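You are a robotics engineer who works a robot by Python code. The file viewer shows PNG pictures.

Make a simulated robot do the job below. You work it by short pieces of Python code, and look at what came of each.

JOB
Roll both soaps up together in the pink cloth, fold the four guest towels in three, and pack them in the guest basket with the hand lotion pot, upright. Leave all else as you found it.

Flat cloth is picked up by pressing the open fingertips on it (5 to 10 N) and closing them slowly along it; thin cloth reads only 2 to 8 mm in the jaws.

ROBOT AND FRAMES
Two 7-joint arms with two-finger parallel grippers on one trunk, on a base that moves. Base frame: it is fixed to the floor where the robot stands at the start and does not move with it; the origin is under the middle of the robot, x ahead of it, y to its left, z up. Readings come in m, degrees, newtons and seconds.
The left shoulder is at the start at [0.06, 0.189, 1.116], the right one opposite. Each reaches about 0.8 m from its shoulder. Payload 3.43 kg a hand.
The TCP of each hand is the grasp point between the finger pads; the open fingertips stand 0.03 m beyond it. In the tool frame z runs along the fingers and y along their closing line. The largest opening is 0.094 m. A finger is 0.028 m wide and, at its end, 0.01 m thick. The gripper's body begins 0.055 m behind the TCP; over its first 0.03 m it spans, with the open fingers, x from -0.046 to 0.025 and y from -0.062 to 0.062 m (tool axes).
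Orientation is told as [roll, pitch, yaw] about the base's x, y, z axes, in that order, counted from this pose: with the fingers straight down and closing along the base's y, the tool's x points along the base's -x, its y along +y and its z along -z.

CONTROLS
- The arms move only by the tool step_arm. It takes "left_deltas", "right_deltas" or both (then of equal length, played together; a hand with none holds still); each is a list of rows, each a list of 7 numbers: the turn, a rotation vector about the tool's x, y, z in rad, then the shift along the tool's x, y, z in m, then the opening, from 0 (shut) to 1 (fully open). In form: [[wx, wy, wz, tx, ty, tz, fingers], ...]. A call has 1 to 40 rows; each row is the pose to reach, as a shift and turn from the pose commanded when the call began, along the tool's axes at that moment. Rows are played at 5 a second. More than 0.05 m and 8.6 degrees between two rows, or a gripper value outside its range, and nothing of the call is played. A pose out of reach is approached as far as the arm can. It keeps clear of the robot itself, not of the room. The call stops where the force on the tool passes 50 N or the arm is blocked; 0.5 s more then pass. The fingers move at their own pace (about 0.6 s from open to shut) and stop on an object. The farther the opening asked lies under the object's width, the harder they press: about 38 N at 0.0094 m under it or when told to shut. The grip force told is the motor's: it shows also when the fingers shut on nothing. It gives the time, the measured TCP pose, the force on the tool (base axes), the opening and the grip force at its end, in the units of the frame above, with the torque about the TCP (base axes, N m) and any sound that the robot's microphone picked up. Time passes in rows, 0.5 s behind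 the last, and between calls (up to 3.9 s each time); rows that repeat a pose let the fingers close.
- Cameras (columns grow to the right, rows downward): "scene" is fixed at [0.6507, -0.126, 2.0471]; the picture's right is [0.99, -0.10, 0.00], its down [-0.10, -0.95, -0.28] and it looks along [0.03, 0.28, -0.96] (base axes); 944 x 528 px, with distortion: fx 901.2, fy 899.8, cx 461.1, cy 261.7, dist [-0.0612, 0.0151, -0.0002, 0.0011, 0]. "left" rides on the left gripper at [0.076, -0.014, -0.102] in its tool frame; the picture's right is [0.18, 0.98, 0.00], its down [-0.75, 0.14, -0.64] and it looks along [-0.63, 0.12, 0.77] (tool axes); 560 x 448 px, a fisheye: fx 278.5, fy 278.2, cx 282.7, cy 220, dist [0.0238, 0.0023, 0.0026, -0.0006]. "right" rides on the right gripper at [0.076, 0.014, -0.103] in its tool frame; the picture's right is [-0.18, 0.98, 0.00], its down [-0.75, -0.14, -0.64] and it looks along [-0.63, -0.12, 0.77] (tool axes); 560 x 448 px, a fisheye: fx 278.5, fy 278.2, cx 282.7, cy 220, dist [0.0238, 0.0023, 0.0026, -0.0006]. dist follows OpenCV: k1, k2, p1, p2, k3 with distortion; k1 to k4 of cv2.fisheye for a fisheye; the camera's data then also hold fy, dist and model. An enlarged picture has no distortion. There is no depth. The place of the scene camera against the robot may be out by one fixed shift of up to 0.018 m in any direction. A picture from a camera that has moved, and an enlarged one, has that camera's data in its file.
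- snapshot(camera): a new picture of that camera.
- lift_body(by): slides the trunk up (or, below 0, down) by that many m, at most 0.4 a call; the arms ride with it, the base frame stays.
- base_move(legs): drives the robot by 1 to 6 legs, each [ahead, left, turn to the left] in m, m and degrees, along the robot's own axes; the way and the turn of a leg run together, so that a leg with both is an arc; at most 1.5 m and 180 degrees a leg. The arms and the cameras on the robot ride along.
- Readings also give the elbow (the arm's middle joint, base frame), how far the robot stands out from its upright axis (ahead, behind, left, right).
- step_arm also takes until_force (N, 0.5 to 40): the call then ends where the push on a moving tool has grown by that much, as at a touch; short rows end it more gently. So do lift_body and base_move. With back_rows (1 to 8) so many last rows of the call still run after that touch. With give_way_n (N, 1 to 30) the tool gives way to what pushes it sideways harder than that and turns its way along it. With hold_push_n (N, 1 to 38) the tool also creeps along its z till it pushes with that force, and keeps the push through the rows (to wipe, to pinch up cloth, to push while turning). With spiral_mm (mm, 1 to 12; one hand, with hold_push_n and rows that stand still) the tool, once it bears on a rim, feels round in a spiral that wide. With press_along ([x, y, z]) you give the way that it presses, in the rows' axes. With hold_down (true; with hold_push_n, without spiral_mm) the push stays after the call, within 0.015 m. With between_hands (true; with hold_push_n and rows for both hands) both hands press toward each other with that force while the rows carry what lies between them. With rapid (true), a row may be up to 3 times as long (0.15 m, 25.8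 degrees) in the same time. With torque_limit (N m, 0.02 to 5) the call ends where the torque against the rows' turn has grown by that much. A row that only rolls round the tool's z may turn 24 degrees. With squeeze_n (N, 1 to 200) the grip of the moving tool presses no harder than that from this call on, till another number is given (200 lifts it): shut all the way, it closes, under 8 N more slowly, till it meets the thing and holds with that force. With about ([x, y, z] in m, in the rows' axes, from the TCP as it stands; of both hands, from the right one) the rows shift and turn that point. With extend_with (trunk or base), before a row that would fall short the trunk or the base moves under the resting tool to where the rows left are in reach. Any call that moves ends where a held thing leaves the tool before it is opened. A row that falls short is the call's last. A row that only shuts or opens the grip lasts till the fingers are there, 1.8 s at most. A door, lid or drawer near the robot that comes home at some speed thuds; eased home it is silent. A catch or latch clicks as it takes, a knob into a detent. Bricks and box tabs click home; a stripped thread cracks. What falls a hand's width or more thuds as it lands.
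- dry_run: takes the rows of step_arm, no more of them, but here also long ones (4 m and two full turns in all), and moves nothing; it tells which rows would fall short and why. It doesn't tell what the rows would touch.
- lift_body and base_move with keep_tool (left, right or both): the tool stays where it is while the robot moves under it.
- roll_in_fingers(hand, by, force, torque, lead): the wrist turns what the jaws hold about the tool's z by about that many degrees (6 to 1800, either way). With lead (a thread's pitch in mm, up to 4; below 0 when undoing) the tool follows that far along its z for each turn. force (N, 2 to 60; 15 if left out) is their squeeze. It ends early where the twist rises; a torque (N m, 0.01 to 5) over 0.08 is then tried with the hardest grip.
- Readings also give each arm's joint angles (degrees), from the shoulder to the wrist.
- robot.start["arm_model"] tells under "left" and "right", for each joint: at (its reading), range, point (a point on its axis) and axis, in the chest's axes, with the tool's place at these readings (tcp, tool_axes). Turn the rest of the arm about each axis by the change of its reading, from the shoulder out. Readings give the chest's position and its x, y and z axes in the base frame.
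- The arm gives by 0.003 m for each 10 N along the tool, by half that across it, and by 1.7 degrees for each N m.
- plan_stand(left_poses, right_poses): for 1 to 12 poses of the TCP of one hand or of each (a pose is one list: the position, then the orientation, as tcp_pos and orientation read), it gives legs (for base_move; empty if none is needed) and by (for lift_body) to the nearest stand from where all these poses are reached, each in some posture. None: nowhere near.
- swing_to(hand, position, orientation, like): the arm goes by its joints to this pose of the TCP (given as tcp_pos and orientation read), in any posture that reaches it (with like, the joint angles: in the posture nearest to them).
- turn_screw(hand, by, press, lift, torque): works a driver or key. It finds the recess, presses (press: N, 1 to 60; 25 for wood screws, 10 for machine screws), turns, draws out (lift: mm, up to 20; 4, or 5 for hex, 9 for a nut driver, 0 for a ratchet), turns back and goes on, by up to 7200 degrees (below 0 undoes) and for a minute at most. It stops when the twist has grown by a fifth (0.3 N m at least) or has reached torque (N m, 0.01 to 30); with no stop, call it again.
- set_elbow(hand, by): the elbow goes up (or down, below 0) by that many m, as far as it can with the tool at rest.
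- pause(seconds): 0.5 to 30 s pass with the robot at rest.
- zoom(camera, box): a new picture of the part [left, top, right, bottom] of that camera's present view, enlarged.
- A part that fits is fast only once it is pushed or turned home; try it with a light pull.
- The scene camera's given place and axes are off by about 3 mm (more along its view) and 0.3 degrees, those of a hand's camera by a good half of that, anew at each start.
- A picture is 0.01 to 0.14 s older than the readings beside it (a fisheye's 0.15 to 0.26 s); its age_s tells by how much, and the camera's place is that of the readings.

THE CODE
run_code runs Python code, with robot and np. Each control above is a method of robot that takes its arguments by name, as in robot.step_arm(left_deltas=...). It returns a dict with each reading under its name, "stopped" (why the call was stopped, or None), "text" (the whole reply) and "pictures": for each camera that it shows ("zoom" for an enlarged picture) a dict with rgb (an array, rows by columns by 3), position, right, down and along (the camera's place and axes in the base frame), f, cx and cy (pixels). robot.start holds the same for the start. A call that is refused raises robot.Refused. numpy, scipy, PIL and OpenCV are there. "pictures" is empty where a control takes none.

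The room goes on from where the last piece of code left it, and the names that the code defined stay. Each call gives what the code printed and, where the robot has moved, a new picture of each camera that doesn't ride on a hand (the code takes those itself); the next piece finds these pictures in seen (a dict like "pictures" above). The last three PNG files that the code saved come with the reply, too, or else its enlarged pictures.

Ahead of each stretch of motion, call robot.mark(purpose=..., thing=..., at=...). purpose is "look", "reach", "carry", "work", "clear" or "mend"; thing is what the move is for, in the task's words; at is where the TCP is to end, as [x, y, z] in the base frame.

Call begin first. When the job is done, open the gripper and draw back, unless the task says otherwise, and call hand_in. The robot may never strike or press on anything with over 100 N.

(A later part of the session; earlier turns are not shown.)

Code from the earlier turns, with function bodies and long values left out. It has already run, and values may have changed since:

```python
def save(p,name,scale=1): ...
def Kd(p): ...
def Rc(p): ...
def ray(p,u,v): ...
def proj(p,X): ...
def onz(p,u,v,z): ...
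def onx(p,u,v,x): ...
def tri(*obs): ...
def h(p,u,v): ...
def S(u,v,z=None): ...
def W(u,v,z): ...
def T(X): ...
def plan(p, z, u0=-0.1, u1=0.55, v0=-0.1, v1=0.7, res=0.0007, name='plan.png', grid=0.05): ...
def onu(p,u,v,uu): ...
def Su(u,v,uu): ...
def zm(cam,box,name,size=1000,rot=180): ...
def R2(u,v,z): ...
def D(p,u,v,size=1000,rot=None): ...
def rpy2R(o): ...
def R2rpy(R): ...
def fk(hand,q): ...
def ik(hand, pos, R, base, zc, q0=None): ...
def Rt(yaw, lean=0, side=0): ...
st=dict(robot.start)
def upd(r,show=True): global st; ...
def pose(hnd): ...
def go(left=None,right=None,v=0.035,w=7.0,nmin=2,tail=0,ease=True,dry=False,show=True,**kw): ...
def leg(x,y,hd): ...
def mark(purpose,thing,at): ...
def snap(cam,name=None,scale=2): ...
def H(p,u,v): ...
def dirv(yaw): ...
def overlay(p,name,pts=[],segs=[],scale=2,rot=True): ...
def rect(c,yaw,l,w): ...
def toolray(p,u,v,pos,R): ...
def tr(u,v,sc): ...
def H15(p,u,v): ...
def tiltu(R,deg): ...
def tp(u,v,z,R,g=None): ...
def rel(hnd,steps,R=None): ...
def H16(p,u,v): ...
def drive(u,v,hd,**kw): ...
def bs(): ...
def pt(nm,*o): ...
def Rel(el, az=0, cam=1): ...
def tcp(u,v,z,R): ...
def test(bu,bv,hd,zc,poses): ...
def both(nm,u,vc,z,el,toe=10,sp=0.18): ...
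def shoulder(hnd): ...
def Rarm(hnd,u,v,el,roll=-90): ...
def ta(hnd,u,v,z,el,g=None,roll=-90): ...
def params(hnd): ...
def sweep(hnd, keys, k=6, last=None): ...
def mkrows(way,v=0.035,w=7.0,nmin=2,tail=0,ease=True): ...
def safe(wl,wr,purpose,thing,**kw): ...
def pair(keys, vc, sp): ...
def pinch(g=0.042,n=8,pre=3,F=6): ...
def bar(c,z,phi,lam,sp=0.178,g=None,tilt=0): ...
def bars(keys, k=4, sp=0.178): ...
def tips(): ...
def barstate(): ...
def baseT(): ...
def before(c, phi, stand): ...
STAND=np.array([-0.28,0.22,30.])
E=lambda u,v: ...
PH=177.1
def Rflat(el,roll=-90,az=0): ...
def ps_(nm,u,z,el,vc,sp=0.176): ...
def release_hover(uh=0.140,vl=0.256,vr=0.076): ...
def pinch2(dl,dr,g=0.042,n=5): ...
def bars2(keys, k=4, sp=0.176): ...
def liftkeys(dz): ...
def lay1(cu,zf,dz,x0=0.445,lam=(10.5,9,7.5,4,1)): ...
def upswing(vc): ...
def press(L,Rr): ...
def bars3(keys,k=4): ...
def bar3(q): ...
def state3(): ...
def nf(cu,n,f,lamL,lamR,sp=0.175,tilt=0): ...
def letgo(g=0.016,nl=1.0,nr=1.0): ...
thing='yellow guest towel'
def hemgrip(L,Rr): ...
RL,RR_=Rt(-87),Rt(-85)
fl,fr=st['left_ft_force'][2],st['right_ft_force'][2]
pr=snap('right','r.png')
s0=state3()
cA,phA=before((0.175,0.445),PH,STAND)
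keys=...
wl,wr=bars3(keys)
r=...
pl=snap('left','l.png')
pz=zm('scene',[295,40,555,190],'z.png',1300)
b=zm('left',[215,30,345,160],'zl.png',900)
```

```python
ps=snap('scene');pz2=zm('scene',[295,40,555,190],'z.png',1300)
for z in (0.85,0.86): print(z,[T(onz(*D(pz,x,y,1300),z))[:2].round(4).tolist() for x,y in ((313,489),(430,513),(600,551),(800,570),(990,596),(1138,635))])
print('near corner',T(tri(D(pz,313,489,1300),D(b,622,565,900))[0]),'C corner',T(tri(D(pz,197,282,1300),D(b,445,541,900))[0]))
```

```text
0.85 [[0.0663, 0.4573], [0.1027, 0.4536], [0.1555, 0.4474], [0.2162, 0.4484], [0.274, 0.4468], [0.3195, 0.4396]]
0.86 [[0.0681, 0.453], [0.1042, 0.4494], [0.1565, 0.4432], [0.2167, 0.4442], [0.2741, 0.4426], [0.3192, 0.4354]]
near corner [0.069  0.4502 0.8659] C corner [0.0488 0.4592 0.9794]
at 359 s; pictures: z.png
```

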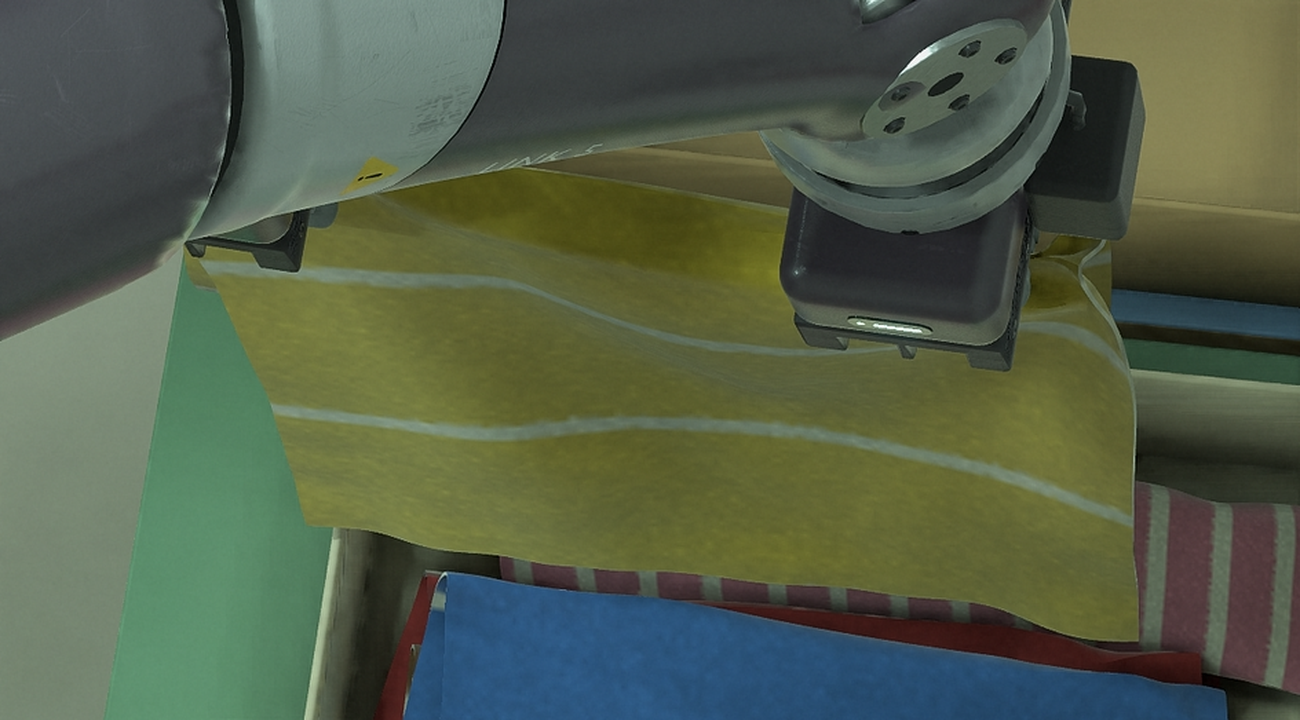

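```python
b=zm('left',[130,55,260,125],'zl.png',1300)
pr=snap('right','r.png')
```

```text
at 359 s; pictures: zl.png, r.png
```

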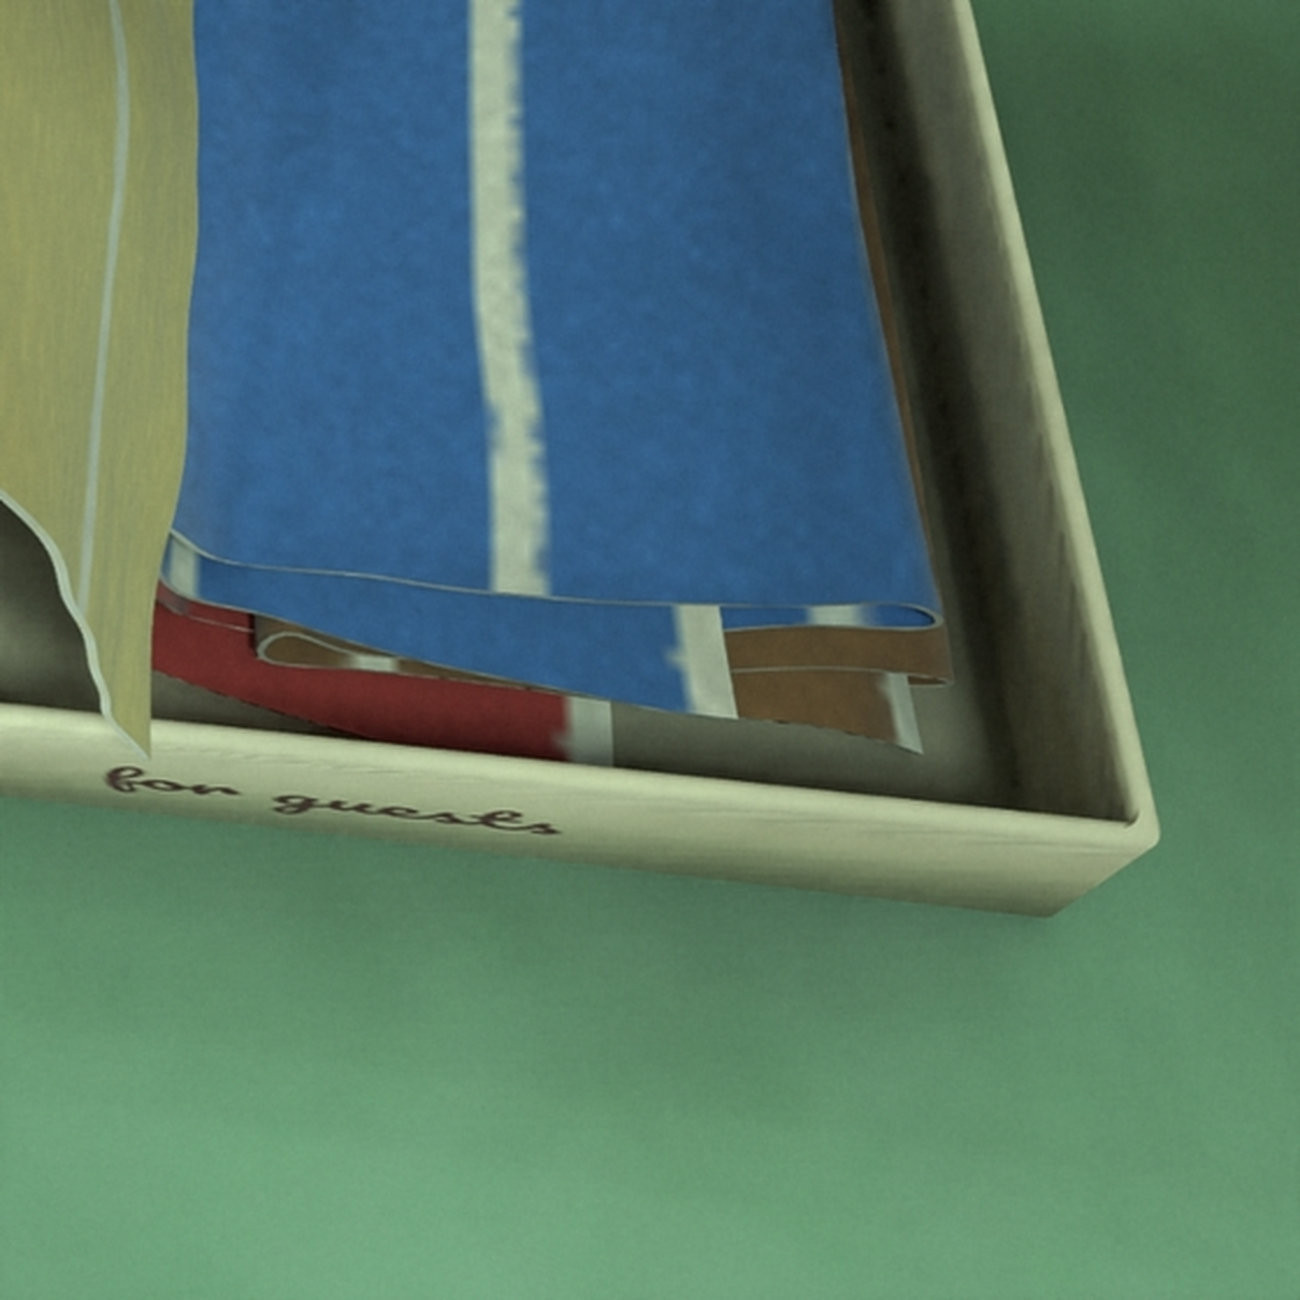

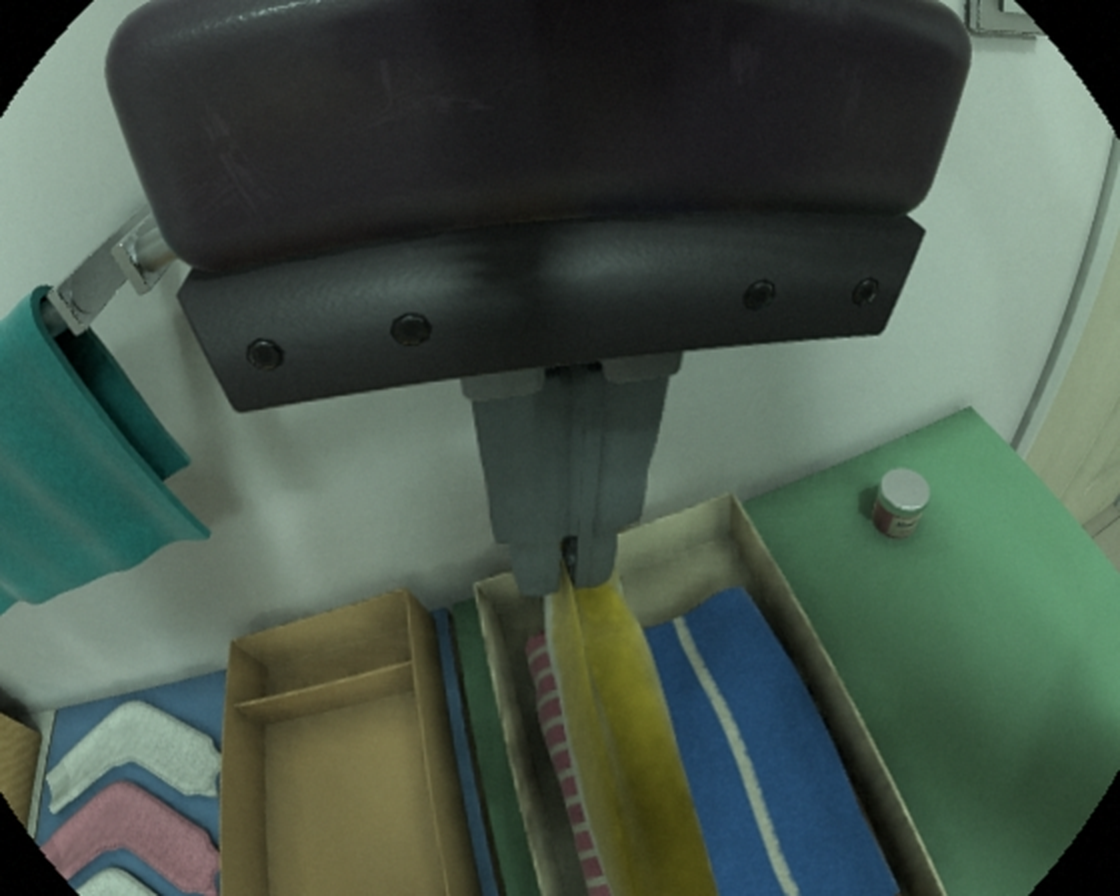

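```python
print('blue C corner, left frame',T(onz(*D(b,738,718,1300),0.8006)),'(scene 0.092,0.358)')
print('blue far stripe, right frame',T(onz(*H(pr,679,618),0.803)),'scene',T(onz(ps,546.5,217.5,0.805)))
sp=0.174
keys=[(0.200,0.462,1.052,177.5,0,6,-0.006,sp,-12),(0.206,0.467,1.022,178,0,6,-0.007,sp,-11.5),(0.206,0.446,1.003,178,0,6,-0.007,sp,-10),(0.208,0.410,0.983,178,0,5.5,-0.007,sp,-8)]
wl,wr=bars3(keys)
r=safe(wl,wr,'work',thing,v=0.011)
pl=snap('left','l.png');pr=snap('right','r.png');a=zm('right',[230,0,410,180],'zr.png',1000);print(tips())
```

```text
blue C corner, left frame [0.0937 0.3591 0.8006] (scene 0.092,0.358)
blue far stripe, right frame [0.3452 0.3793 0.803 ] scene [0.3557 0.3905 0.805 ]
14 rows; every row is in reach
t 361.6 stopped None
  left T [0.122  0.4081 1.0164] rpy [8.0, -0.1, -14.4] F [2.1, -0.5, 0.4] w 0.0077 gf 21.0 q [-34.3, 36.3, 18.6, 84.9, -12.4, 40.9, 11.9]
  right T [0.2919 0.4024 1.0086] rpy [8.1, -5.5, -15.4] F [-1.7, 0.2, -0.1] w 0.0025 gf 22.9 q [-5.5, 48.0, 12.7, 71.4, 4.6, 38.6, 34.6]
   left joints allow a turn about the tool's z of: [180.0, -160.0] | right joints allow a turn about the tool's z of: [130.0, -200.0]
[array([0.1222, 0.4123, 0.9867]), array([0.295 , 0.4064, 0.979 ])]
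at 362 s; pictures: scene, l.png, r.png, zr.png
```

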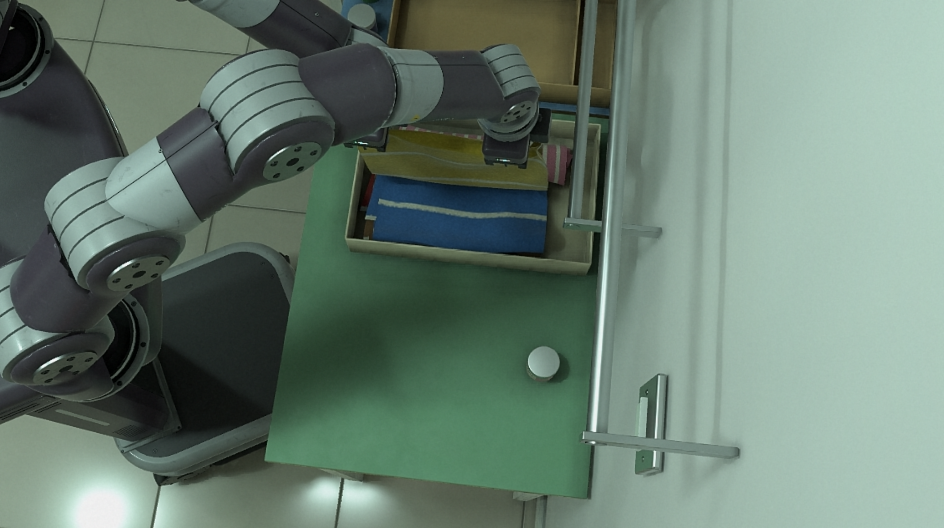

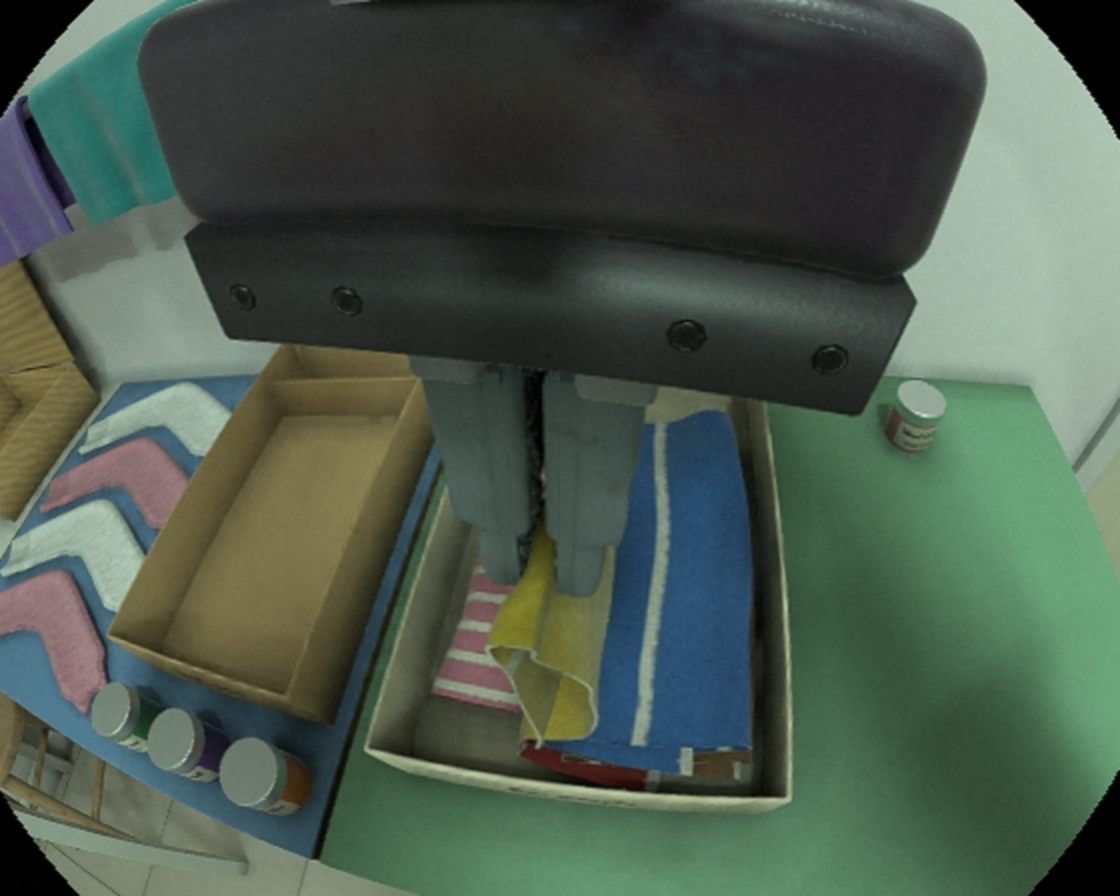

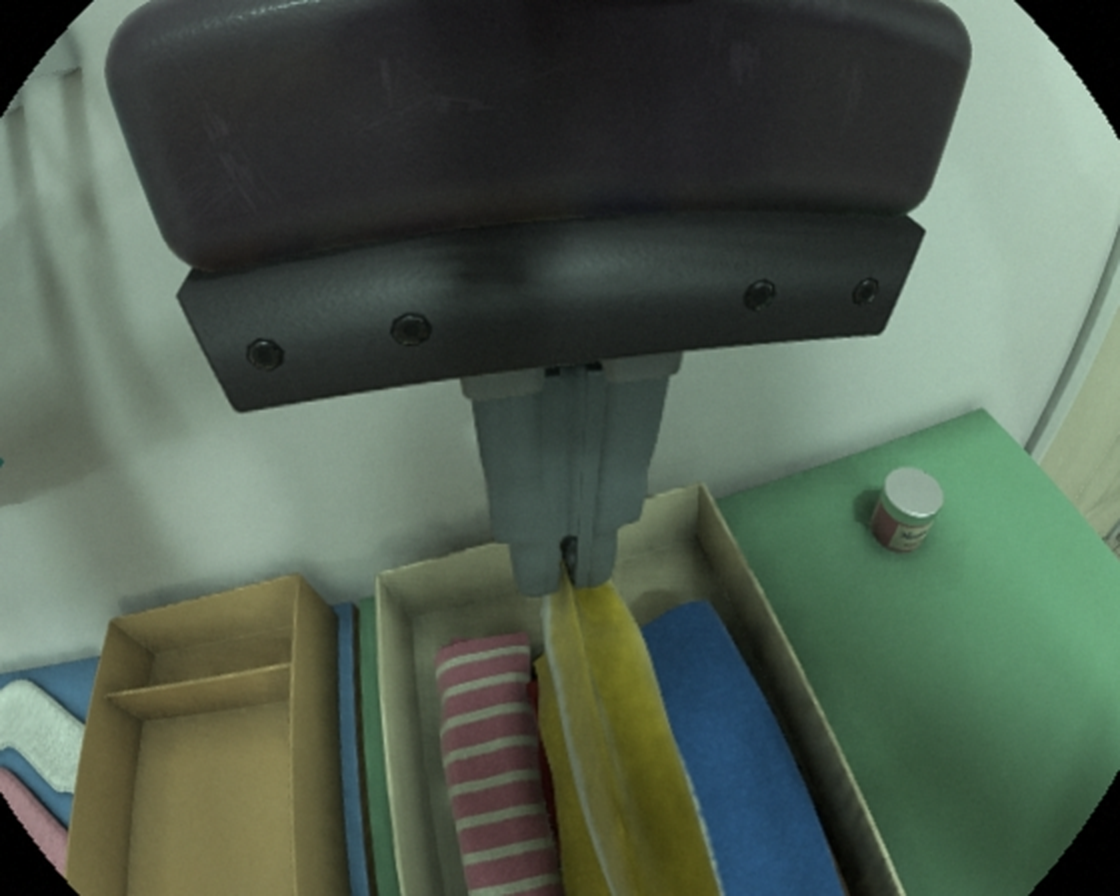

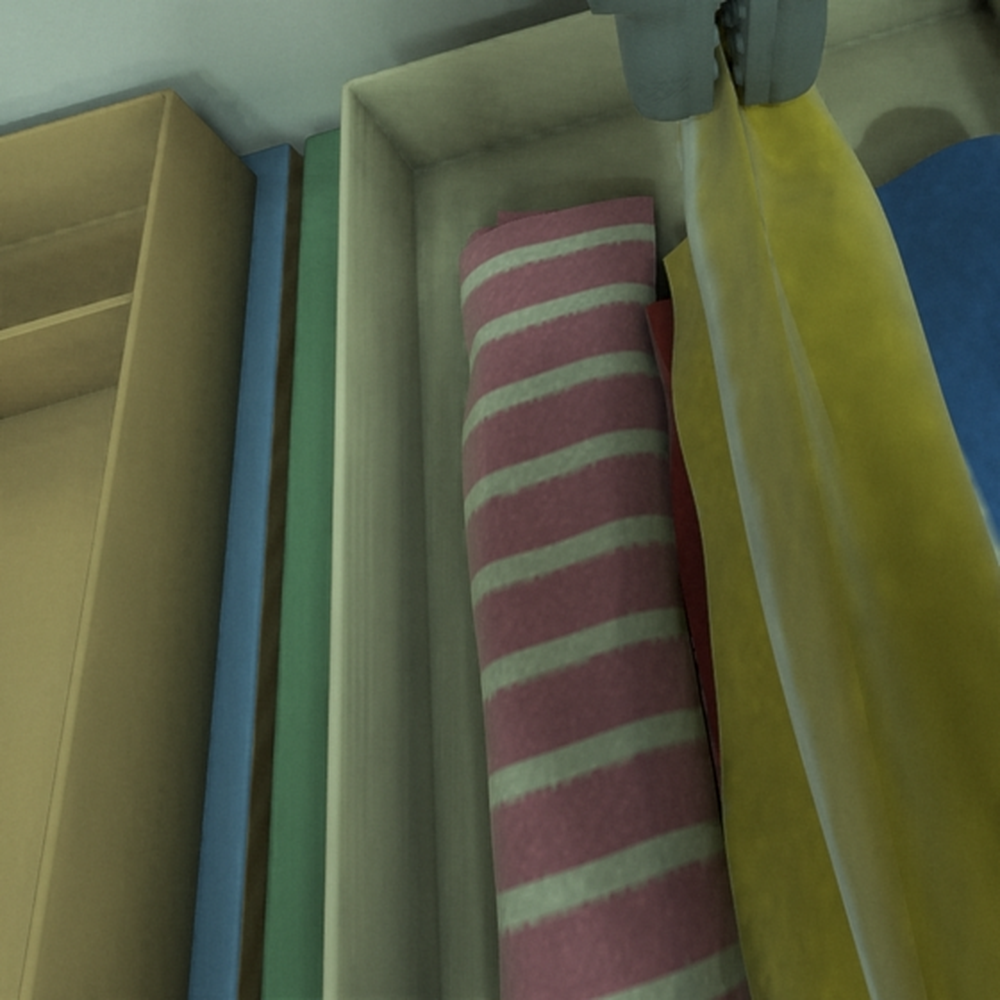

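```python
keys=[(0.211,0.379,0.956,177,0,5,-0.006,sp,-5),(0.215,0.350,0.928,176.5,0.5,4.5,-0.004,sp,-2),(0.217,0.335,0.912,176.3,1,4,-0.002,sp,0)]
wl,wr=bars3(keys)
r=safe(wl,wr,'work',thing,v=0.012)
pl=snap('left','l.png');pr=snap('right','r.png');b=zm('left',[235,45,335,145],'zl.png',1000);print(tips())
```

```text
10 rows; every row is in reach
t 364.3 stopped None
  left T [0.1296 0.341  0.9422] rpy [0.1, -1.0, -16.3] F [3.4, -0.5, 0.2] w 0.0077 gf 21.2 q [-39.1, 46.5, 20.6, 78.9, -0.4, 32.9, 5.8]
  right T [0.3018 0.3287 0.9411] rpy [0.0, -3.7, -16.4] F [-3.6, 1.1, -0.1] w 0.0025 gf 23.2 q [0.0, 53.6, 15.6, 71.0, -3.5, 36.7, 36.5]
   left joints allow a turn about the tool's z of: [170.0, -160.0] | right joints allow a turn about the tool's z of: [130.0, -200.0]
[array([0.1302, 0.341 , 0.9122]), array([0.3038, 0.3286, 0.9112])]
at 365 s; pictures: scene, l.png, r.png, zl.png
```

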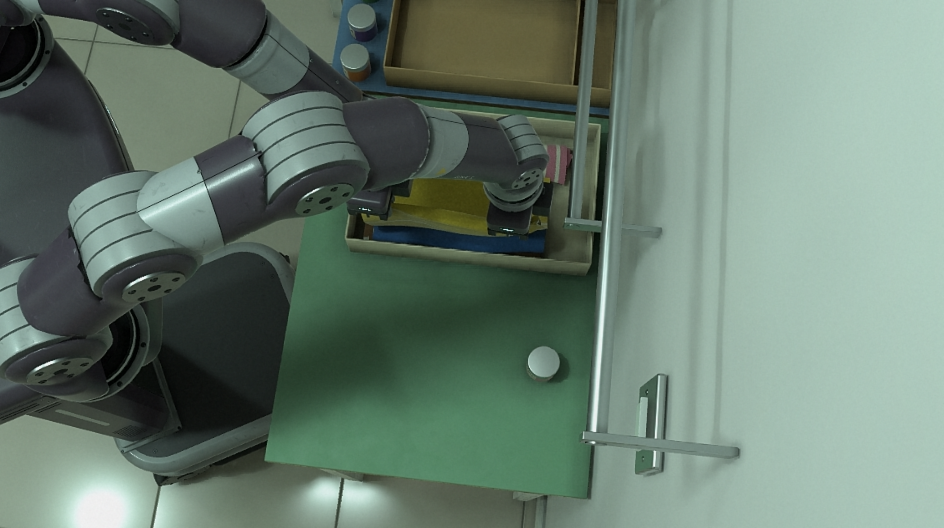

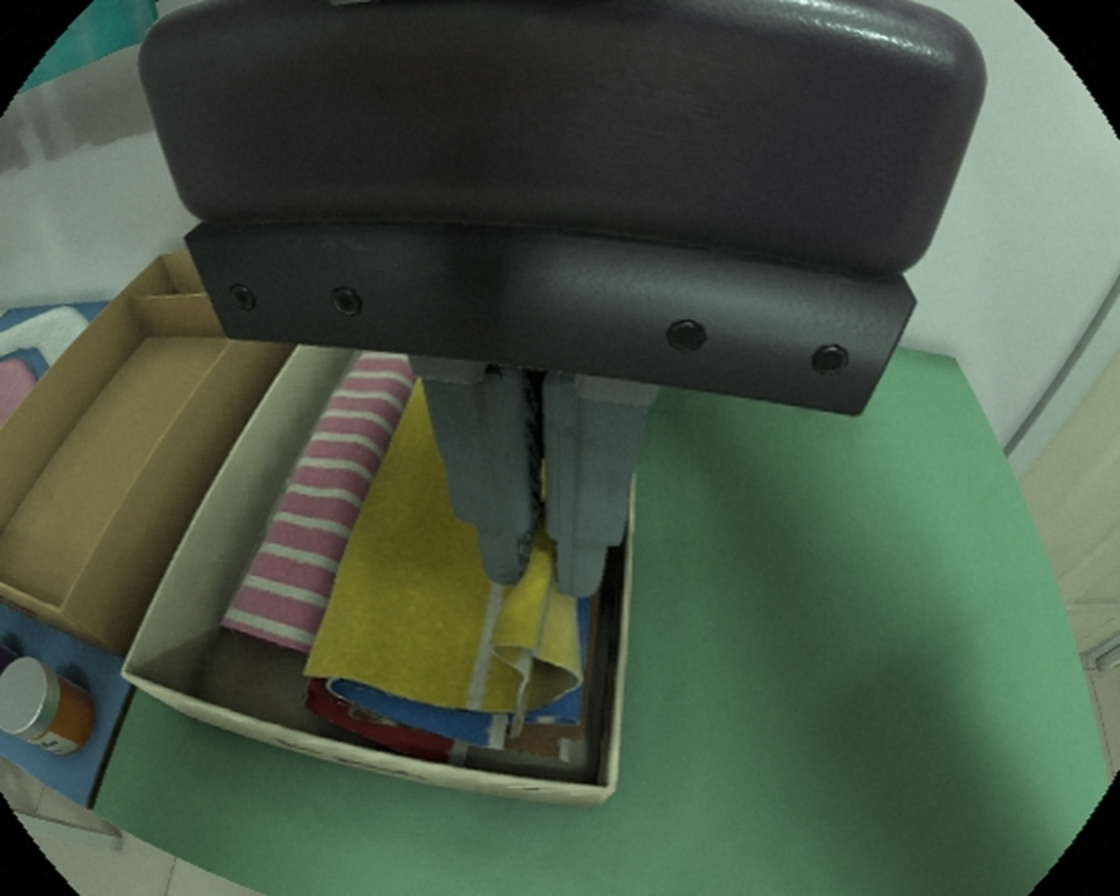

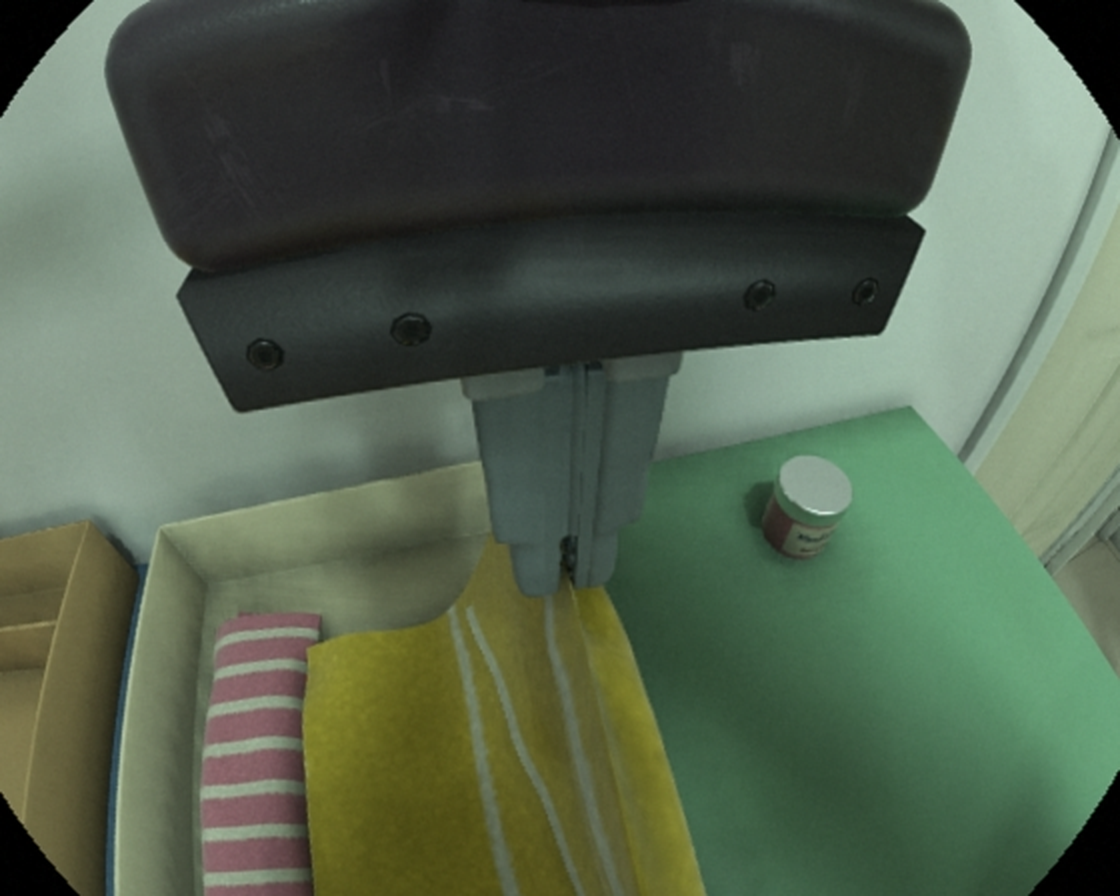

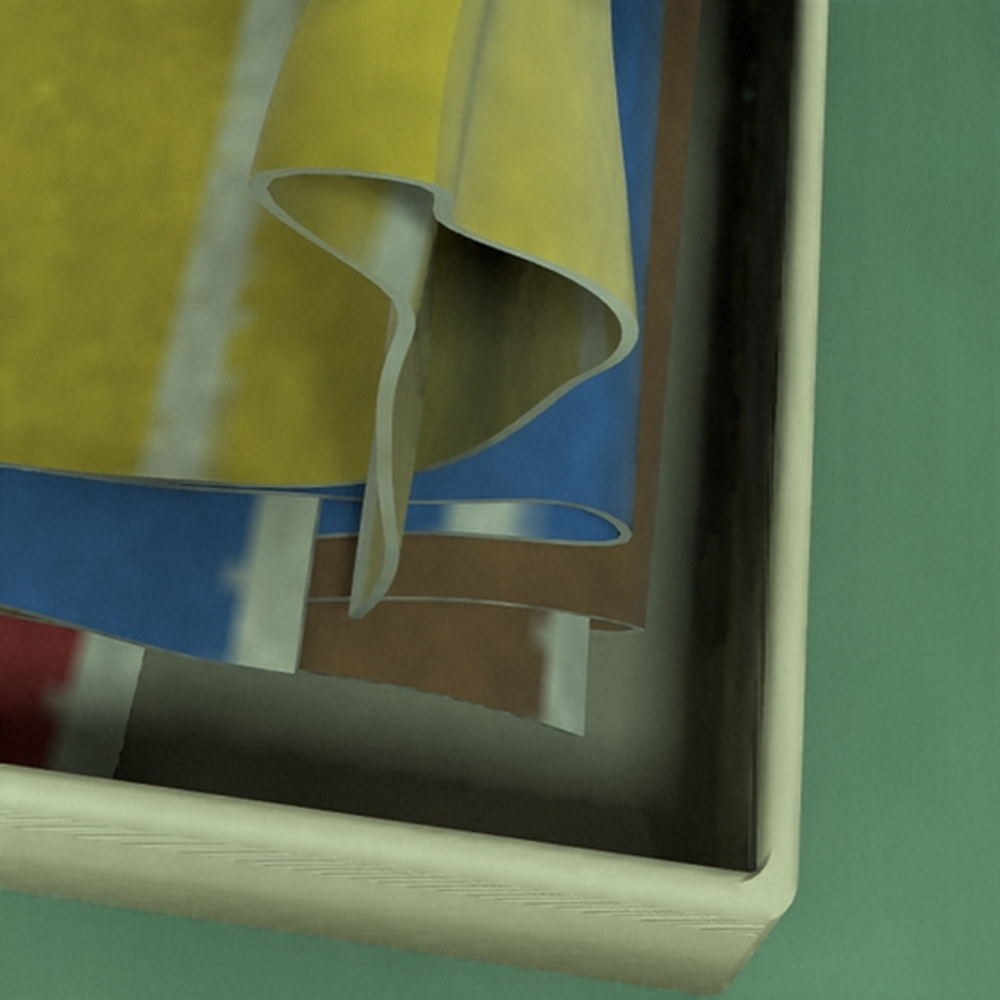

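```python
sp=0.172
keys=[(0.218,0.332,0.900,176.3,1.5,4,-0.001,sp,0),(0.2185,0.341,0.890,176.3,1.5,4,-0.001,sp,0),(0.219,0.357,0.879,176.3,1.5,4,-0.002,sp,0),(0.219,0.380,0.861,176.3,1,3,-0.003,sp,0),(0.219,0.402,0.842,176.3,0.5,2,-0.004,sp,0),(0.219,0.416,0.829,176.3,0.5,1.5,-0.005,sp,0),(0.219,0.422,0.822,176.3,0.5,1.5,-0.005,sp,0)]
wl,wr=bars3(keys)
r=safe(wl,wr,'work',thing,v=0.011)
pl=snap('left','l.png');pr=snap('right','r.png');pz=zm('scene',[345,150,575,280],'z.png',1200);print(tips())
```

```text
14 rows; every row is in reach
t 368.0 stopped None
  left T [0.1319 0.4278 0.8547] rpy [0.0, -0.7, -16.3] F [1.1, -0.5, 0.4] w 0.0077 gf 20.7 q [-28.1, 58.9, 22.5, 71.4, 0.2, 26.4, -5.7]
  right T [0.3041 0.4181 0.8492] rpy [0.0, -1.7, -16.2] F [-1.1, 0.6, 0.2] w 0.0025 gf 23.3 q [-7.5, 82.5, 5.4, 42.8, -1.6, 47.8, 42.2]
   left joints allow a turn about the tool's z of: [160.0, -170.0] | right joints allow a turn about the tool's z of: [130.0, -210.0]
[array([0.1323, 0.4277, 0.8247]), array([0.305 , 0.418 , 0.8192])]
at 368 s; pictures: scene, l.png, r.png, z.png
```

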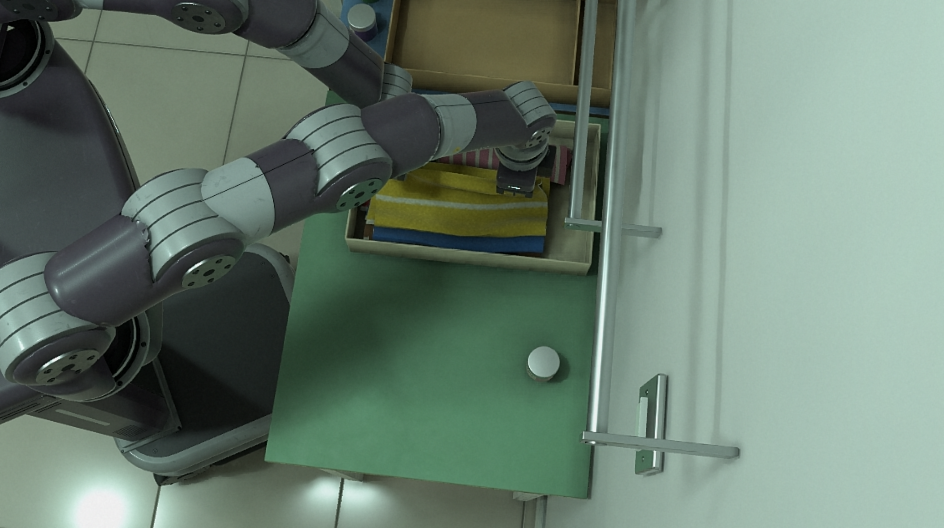

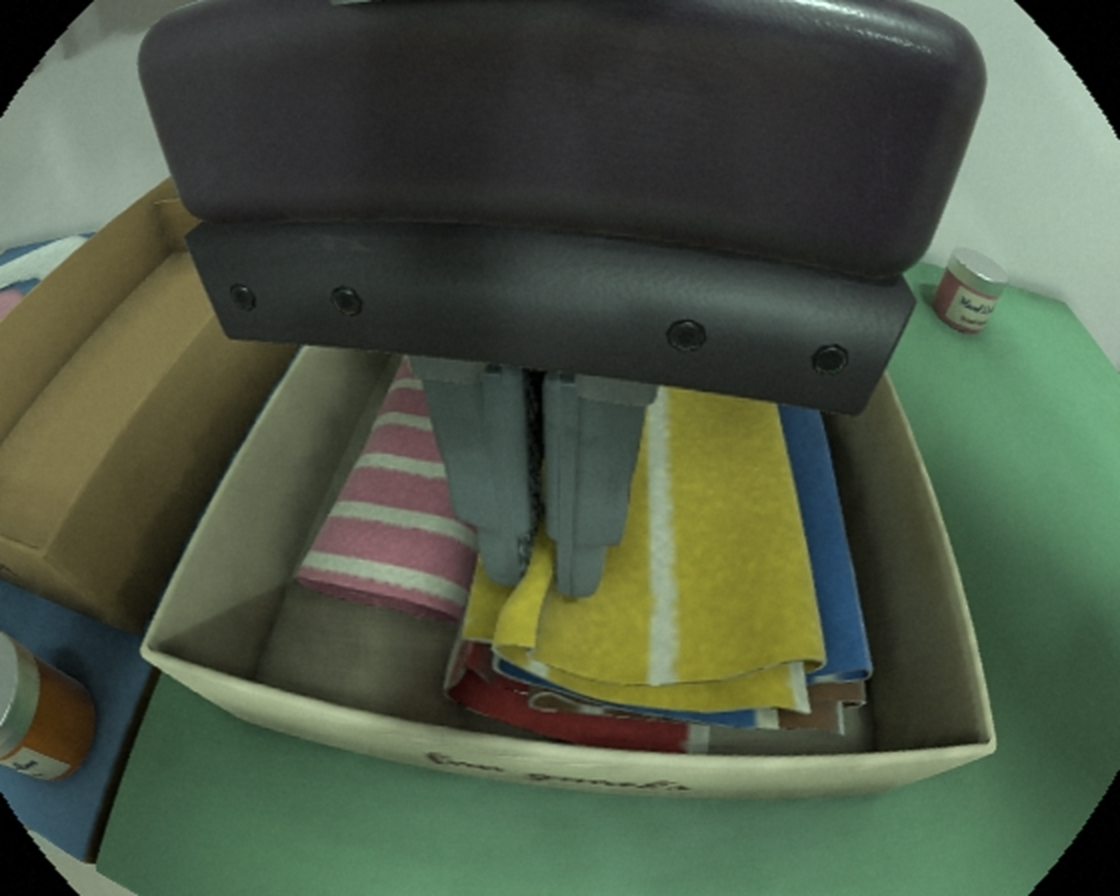

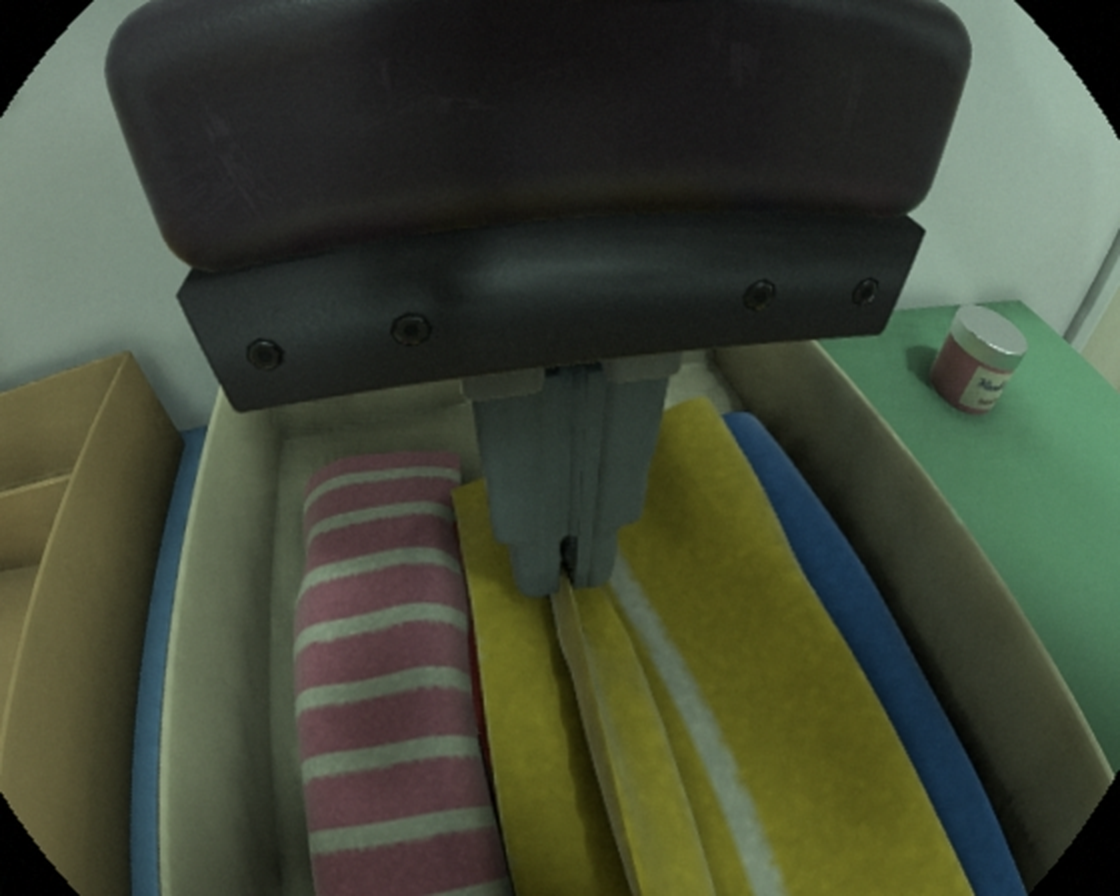

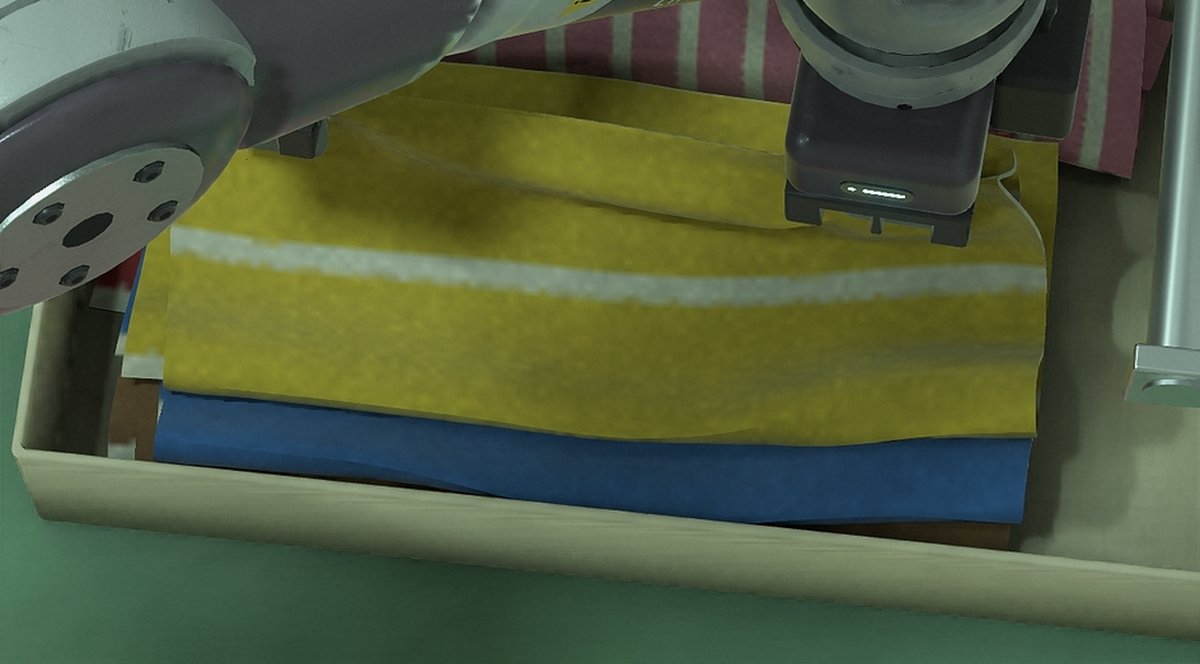

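```python
def stp(n,g): return [(0,0.005*n,0.0,0.0),(0,0.007*n,0.0,g*0.7),(0,0.009*n,0.001,g),(0,0.015*n,0.005,g),(0,0.024*n,0.013,g),(0,0.027*n,0.032,0.022),(-0.008,0.014,0.070,0.03)]
r=safe(rel('left',stp(0.8,0.018)),rel('right',stp(1.0,0.016)),'clear',thing,v=[0.004,0.002,0.002,0.005,0.007,0.014,0.025],ease=False)
pl=snap('left','l.png');pr=snap('right','r.png');pz=zm('scene',[345,130,615,290],'z.png',1300)
```

```text
10 rows; every row is in reach
t 370.5 stopped None
  left T [0.1248 0.4424 0.9243] rpy [-0.2, -0.6, -16.3] F [0.1, 0.3, 0.0] w 0.0301 gf 0.1 q [-26.2, 47.1, 22.5, 79.4, 0.3, 30.2, -7.7]
  right T [0.2972 0.4327 0.9183] rpy [-0.1, -1.8, -16.2] F [0.1, 0.1, 0.0] w 0.0298 gf 0.0 q [-9.2, 71.5, 6.3, 50.1, -1.7, 50.7, 43.9]
   left joints allow a turn about the tool's z of: [160.0, -180.0] | right joints allow a turn about the tool's z of: [130.0, -210.0]
at 371 s; pictures: scene, l.png, r.png, z.png
```

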